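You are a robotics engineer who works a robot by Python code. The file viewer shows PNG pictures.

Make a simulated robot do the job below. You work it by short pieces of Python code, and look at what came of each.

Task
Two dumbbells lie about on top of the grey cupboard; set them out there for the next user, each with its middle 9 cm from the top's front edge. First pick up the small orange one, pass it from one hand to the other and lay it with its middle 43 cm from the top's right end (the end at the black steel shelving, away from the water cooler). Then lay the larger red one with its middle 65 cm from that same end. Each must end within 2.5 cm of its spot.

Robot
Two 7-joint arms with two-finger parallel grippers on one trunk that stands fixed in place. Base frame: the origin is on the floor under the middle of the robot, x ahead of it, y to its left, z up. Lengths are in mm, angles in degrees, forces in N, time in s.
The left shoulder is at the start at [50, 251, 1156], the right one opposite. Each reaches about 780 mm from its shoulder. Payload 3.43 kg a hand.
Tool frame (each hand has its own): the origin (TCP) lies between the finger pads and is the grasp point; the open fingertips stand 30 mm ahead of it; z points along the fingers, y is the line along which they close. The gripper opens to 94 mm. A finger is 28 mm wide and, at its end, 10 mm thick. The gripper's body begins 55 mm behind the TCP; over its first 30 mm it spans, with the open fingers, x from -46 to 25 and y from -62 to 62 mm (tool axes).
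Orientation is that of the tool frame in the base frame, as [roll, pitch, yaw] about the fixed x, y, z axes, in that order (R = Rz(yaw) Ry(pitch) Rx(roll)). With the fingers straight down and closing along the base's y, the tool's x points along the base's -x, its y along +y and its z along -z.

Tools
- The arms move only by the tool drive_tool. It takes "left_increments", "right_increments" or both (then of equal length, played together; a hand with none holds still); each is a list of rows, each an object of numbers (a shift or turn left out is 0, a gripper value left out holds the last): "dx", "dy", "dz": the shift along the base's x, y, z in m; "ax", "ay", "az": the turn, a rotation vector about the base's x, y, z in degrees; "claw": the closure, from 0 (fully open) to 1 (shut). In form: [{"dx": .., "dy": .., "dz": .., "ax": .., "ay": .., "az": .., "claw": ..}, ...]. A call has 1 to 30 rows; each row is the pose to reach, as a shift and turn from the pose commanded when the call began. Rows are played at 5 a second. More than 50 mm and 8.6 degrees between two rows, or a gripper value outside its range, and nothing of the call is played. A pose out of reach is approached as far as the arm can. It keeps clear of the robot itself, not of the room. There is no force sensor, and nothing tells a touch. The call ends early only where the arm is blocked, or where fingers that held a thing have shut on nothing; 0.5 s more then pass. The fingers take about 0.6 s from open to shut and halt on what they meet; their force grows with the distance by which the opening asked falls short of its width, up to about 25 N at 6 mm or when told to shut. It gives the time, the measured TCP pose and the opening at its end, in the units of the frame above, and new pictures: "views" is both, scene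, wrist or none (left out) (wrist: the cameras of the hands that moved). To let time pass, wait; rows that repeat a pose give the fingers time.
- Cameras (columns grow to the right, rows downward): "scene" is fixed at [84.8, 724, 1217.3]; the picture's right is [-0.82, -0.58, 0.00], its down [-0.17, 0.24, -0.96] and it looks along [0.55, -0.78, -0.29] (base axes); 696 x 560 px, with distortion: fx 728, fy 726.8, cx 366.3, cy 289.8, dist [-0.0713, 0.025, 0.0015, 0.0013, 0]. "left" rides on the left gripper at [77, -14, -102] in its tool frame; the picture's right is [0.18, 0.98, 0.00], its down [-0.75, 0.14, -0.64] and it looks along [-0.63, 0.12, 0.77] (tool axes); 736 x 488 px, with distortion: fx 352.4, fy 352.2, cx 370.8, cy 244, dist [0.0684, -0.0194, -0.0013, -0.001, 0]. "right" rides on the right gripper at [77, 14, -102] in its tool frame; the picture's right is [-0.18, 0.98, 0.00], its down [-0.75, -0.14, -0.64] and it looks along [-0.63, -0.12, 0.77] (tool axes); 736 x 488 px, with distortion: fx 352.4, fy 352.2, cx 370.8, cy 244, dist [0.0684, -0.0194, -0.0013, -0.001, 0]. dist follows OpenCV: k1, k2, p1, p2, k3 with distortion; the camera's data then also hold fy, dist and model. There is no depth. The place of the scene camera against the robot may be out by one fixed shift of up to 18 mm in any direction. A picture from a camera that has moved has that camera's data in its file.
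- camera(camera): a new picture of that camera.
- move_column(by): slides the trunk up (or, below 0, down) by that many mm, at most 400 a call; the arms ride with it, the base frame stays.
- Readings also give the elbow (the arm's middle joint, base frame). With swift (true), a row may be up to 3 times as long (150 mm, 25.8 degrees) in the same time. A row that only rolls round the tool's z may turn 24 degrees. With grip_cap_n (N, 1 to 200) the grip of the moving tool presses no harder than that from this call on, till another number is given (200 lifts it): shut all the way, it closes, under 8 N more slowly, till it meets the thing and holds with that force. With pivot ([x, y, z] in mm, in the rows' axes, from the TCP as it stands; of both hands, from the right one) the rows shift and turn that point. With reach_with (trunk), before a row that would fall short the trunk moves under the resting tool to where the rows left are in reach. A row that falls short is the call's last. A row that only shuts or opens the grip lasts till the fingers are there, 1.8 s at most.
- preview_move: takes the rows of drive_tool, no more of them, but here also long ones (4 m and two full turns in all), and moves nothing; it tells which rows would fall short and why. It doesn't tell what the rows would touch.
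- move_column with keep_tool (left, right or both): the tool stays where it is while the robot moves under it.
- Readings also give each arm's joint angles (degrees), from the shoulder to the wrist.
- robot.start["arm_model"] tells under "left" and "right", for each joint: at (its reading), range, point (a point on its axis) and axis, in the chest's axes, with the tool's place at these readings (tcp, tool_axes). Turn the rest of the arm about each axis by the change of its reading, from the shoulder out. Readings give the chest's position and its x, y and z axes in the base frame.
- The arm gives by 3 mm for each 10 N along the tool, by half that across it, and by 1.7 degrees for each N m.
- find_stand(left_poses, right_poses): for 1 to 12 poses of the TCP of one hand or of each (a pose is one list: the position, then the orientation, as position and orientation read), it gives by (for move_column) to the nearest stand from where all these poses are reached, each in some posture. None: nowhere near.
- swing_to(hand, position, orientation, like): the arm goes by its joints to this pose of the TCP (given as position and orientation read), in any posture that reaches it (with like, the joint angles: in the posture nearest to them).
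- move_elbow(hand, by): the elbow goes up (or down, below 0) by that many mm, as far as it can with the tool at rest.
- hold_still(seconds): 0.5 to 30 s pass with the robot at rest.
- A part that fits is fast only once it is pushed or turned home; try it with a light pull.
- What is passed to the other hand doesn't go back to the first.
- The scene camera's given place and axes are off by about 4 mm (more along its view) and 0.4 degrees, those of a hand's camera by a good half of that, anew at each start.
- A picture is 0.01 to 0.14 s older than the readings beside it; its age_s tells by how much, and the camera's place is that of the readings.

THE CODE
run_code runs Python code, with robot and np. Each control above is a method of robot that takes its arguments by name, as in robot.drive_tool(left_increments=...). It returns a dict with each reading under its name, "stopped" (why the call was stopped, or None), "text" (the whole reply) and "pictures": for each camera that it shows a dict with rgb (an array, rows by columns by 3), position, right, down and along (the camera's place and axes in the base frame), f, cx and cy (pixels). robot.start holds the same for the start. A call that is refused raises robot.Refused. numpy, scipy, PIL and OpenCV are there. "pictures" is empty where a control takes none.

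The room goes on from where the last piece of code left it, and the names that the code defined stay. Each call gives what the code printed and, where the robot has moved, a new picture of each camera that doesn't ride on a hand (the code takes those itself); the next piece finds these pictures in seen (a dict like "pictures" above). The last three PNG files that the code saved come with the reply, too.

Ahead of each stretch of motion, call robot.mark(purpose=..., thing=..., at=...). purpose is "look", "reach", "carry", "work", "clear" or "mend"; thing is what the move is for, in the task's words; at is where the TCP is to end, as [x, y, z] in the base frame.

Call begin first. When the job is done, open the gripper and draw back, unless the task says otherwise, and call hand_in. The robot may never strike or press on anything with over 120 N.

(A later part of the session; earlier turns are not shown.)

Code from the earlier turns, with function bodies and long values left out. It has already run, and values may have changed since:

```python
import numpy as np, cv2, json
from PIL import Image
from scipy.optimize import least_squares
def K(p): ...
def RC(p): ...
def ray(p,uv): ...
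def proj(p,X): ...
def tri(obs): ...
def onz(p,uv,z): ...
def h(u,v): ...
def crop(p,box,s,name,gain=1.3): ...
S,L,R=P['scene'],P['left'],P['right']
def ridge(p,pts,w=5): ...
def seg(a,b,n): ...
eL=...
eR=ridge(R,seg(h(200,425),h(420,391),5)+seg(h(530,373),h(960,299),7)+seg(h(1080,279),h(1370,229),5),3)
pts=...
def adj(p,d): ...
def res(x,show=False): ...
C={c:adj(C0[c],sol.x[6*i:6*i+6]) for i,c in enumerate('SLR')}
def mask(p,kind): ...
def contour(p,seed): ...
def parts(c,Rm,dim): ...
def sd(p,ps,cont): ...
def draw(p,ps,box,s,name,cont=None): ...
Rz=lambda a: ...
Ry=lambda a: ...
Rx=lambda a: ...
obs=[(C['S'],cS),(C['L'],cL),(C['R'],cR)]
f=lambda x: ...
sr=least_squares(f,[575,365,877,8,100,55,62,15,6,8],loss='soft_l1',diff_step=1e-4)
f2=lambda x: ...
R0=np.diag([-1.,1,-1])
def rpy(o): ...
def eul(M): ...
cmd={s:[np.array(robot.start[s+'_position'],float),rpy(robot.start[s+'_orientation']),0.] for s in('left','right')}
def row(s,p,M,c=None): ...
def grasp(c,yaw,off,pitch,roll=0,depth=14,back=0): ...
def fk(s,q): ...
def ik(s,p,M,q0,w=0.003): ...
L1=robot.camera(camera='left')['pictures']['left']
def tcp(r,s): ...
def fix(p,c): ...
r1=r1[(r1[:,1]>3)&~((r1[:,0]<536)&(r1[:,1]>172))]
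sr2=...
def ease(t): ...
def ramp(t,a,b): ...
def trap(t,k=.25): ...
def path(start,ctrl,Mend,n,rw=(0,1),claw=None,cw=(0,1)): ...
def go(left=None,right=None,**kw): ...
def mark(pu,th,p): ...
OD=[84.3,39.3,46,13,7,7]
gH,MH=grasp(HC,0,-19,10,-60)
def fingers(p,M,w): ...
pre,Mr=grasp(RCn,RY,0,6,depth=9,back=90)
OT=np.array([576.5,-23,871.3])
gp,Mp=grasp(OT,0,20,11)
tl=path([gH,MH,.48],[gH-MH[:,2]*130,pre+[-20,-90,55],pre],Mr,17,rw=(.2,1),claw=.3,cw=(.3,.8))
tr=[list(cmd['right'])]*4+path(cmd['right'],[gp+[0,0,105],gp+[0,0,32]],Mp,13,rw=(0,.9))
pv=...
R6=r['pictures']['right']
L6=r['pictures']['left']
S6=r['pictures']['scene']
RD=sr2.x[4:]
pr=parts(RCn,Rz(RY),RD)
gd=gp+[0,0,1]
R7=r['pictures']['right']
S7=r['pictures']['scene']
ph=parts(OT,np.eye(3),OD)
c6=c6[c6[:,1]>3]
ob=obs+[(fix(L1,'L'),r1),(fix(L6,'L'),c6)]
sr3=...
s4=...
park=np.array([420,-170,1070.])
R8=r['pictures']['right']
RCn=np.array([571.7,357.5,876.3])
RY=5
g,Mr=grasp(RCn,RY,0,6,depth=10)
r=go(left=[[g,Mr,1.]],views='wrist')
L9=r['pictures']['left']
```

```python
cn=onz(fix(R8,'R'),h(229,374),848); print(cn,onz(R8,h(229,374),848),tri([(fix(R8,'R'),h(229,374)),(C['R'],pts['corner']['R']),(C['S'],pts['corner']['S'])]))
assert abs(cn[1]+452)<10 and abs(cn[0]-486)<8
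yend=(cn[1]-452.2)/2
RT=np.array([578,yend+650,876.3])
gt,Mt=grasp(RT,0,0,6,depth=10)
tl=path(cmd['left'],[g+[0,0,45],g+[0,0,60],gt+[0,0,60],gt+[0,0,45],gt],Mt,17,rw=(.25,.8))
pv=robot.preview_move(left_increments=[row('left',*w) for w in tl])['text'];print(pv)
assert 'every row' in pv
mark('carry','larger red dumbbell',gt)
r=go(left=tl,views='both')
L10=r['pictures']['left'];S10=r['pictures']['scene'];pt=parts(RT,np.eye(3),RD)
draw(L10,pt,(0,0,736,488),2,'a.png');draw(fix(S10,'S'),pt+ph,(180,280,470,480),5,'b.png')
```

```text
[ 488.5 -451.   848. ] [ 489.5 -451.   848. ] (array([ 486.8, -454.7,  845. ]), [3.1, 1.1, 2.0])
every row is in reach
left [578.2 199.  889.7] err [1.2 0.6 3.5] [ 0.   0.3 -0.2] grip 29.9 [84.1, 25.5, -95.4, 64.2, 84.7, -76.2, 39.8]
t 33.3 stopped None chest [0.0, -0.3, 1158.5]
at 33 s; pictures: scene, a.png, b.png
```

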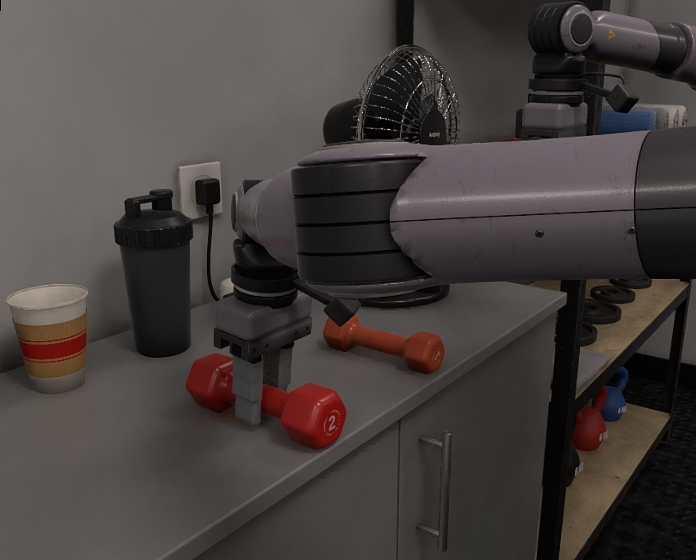

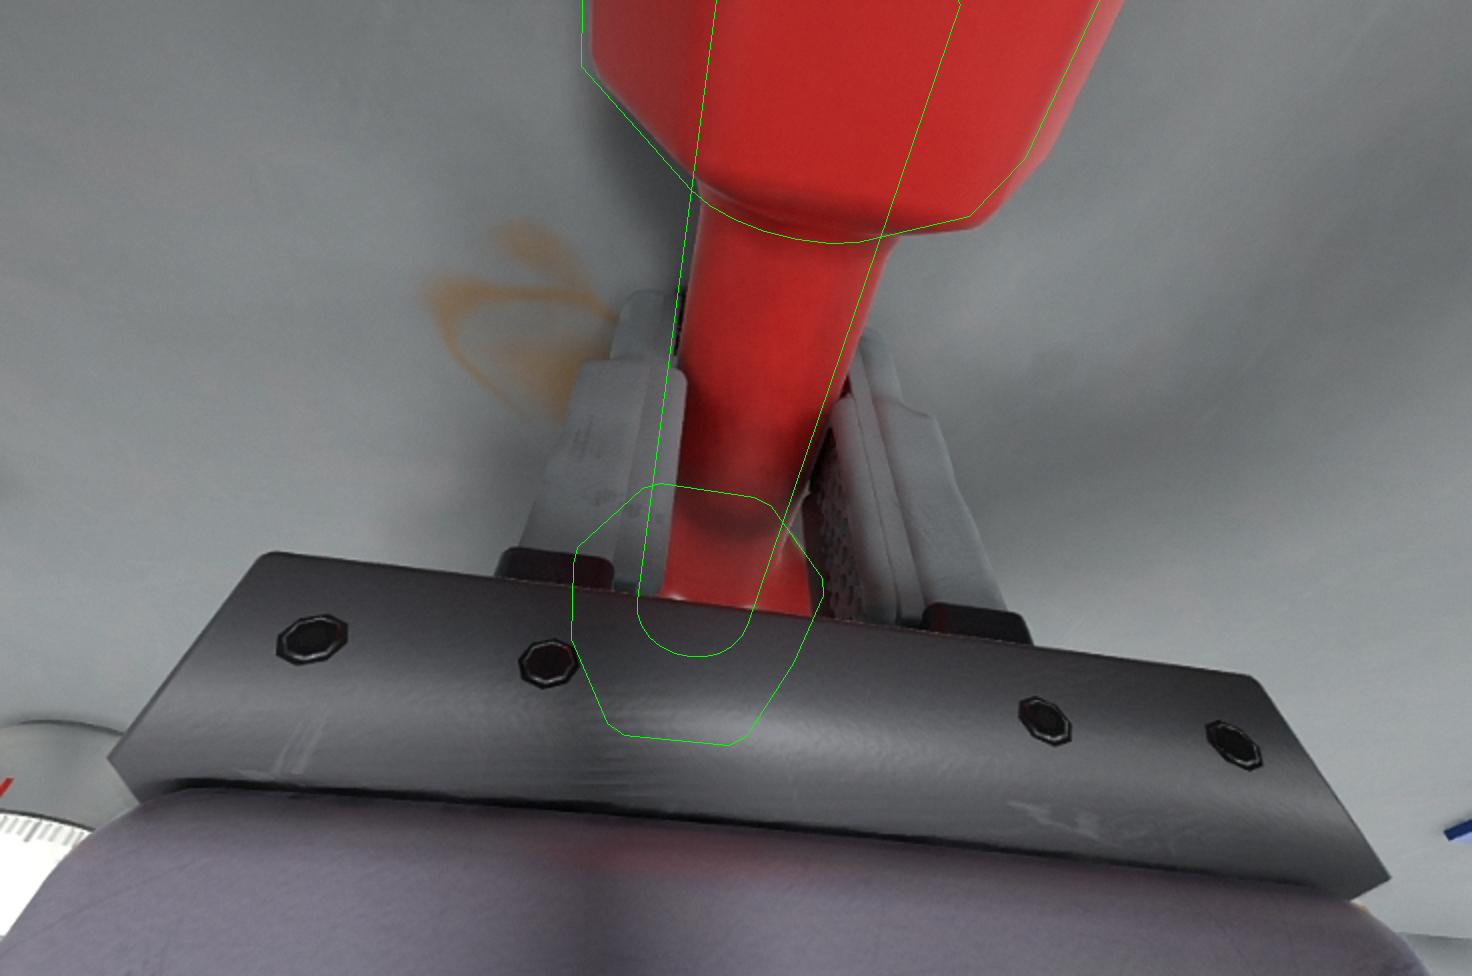

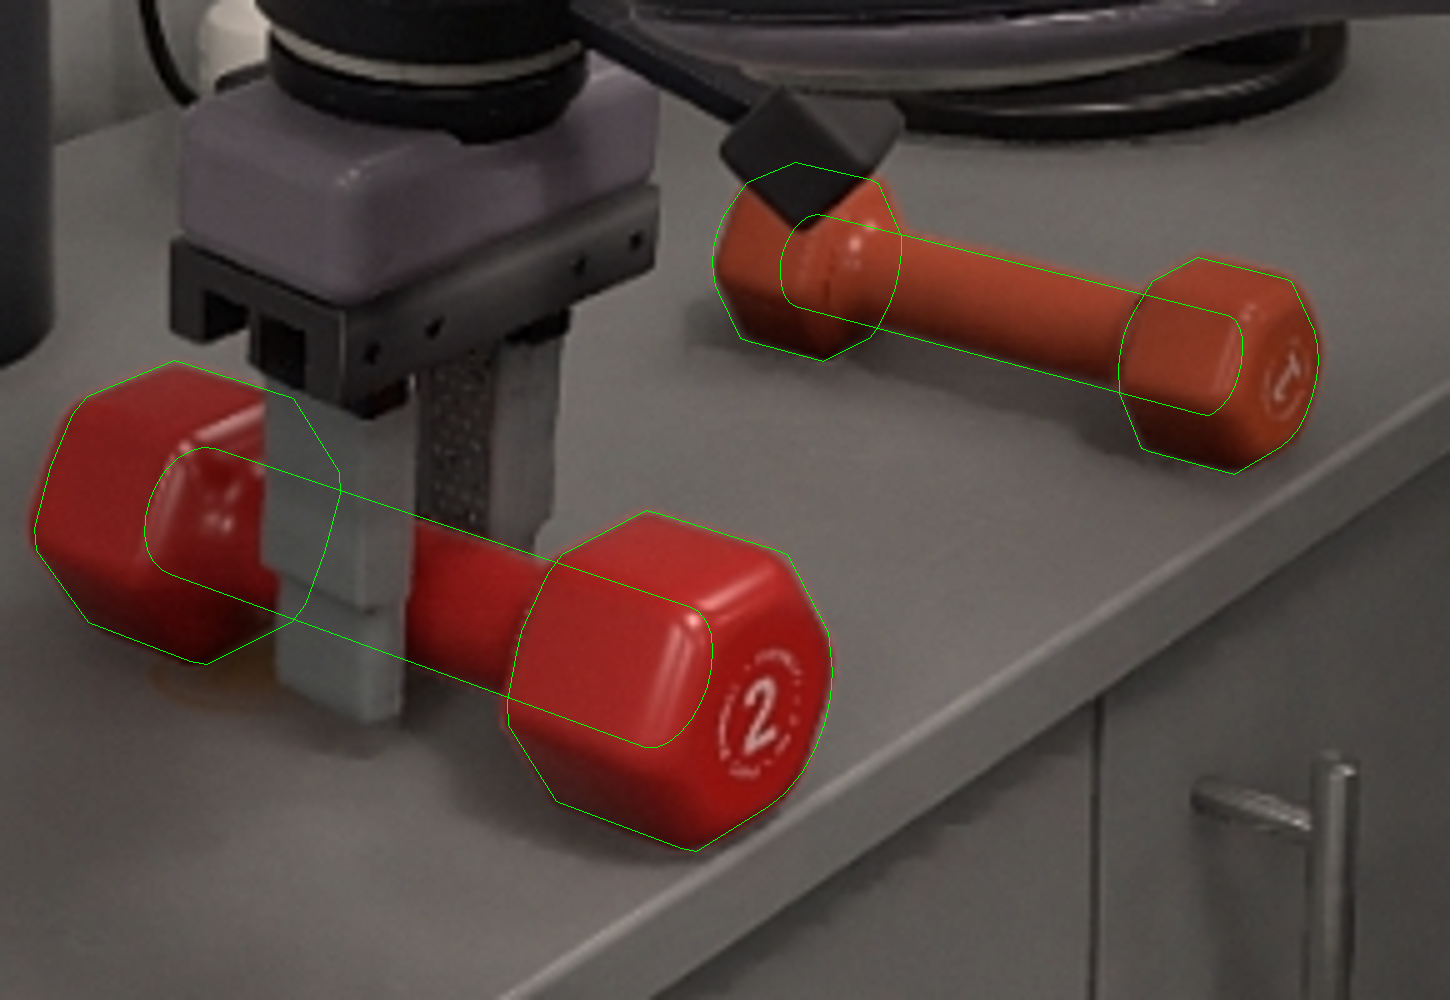

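```python
park=np.array([420,260,1070.])
mark('clear','larger red dumbbell',park)
r=go(left=[[gt,Mt,.3]])
assert r['left_grip_width']>58
r=go(left=path(cmd['left'],[gt-Mt[:,2]*90,gt-Mt[:,2]*160,park],R0,11,rw=(.3,1),claw=0,cw=(.1,.6)),views='both')
SF=fix(r['pictures']['scene'],'S');LF=fix(r['pictures']['left'],'L')
for n,T,D in (('orange',OT,OD),('red',RT,RD)):
    c=contour(SF,proj(SF,T)[0])
    s=least_squares(lambda x:sd(SF,parts([x[0],x[1],T[2]],Rz(x[2]),D),c),[T[0],T[1],1.],loss='soft_l1',diff_step=1e-3)
    print(n,s.x.round(1),'from front',round(s.x[0]-486.5),'from right end',round(s.x[1]-yend))
draw(LF,pt+ph,(0,0,736,488),2,'a.png')
Image.fromarray(np.hstack([S['rgb'],SF['rgb']])).save('b.png')
```

```text
left [576.4 198.3 887.4] err [-0.6 -0.1  1.2] [-0.   0.  -0.1] grip 65.8 [83.6, 25.5, -95.3, 64.3, 84.4, -75.6, 39.9]
t 34.3 stopped None chest [0.3, -0.3, 1158.1]
left [ 420.   259.2 1069.3] err [ 0.  -0.8 -0.7] [-0.2  0.  -0.2] grip 92.4 [104.1, 53.2, -88.2, 106.1, 102.0, -100.0, 53.9]
t 37.0 stopped None chest [-0.4, 0.4, 1156.5]
orange [ 5.77e+02 -2.57e+01  1.00e-01] from front 91 from right end 426
red [5.782e+02 1.994e+02 2.000e-01] from front 92 from right end 651
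at 37 s; pictures: scene, a.png, b.png
```

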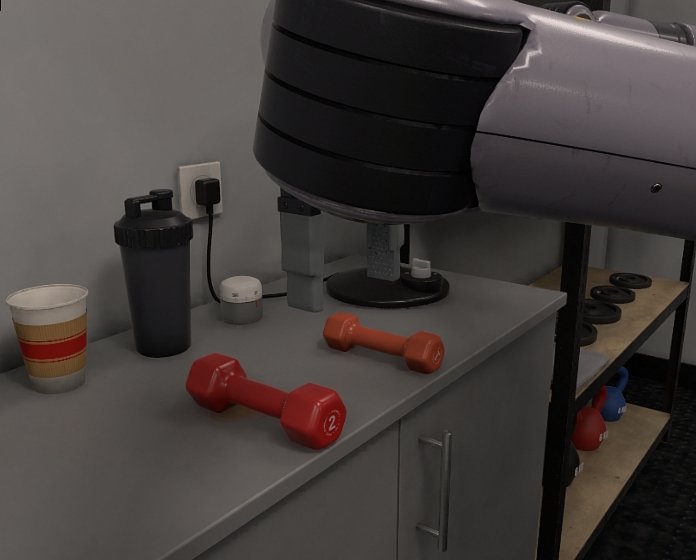

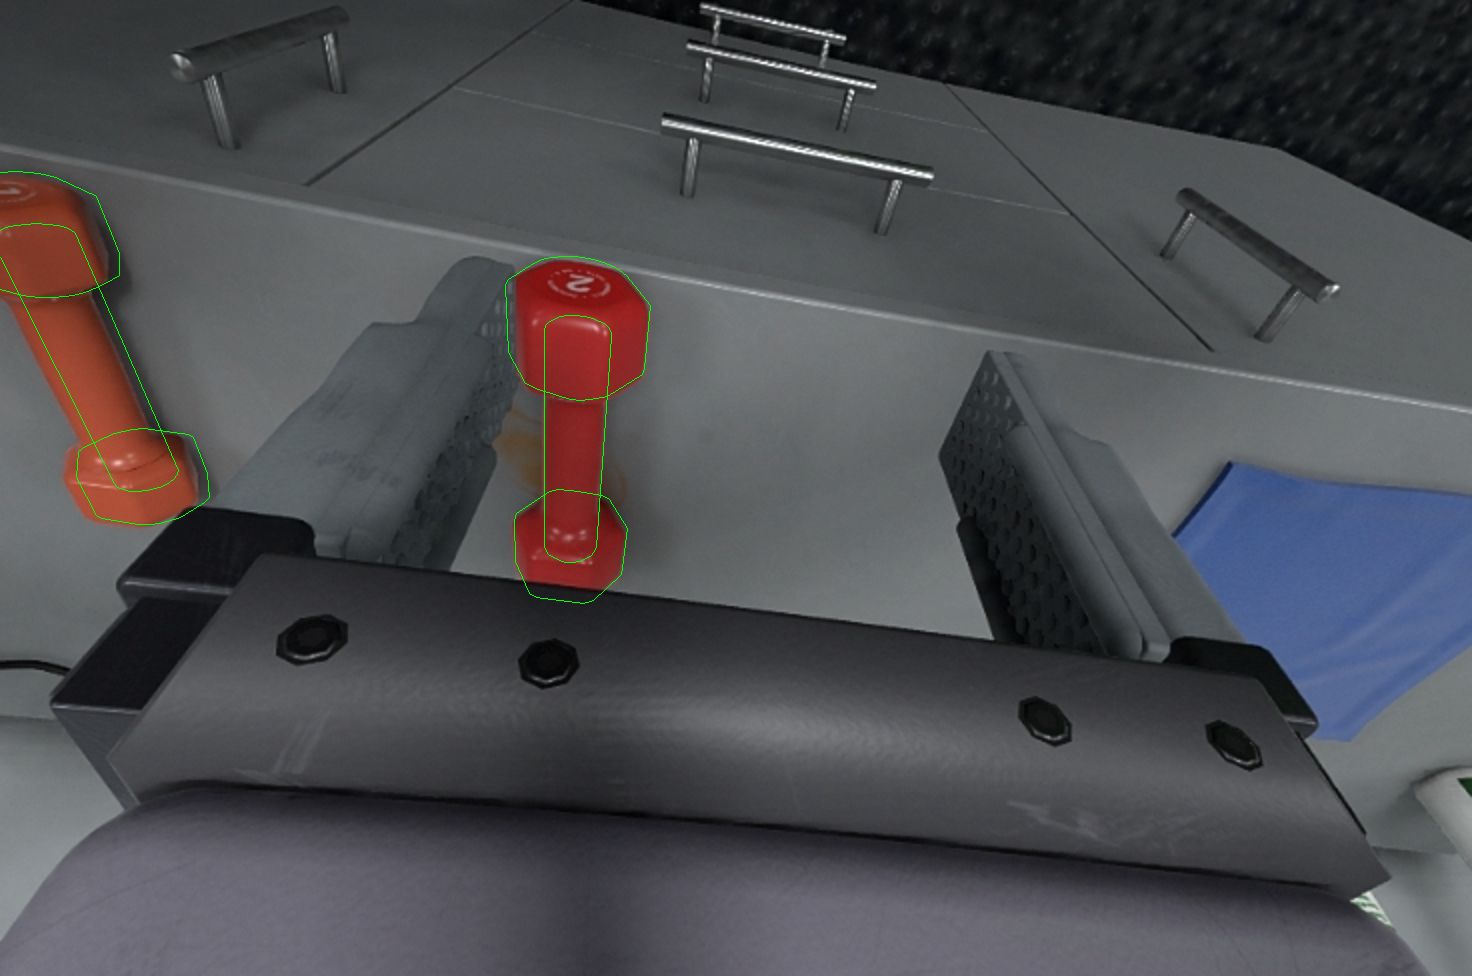

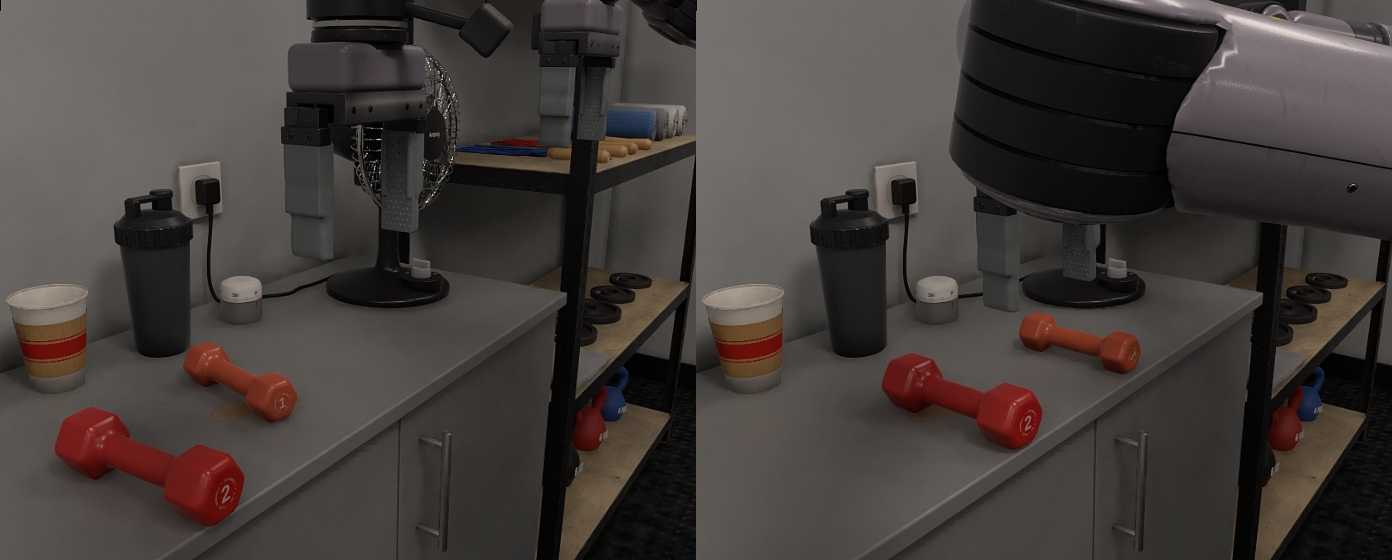

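Request:
hand_in()

```text
Handed in.
```

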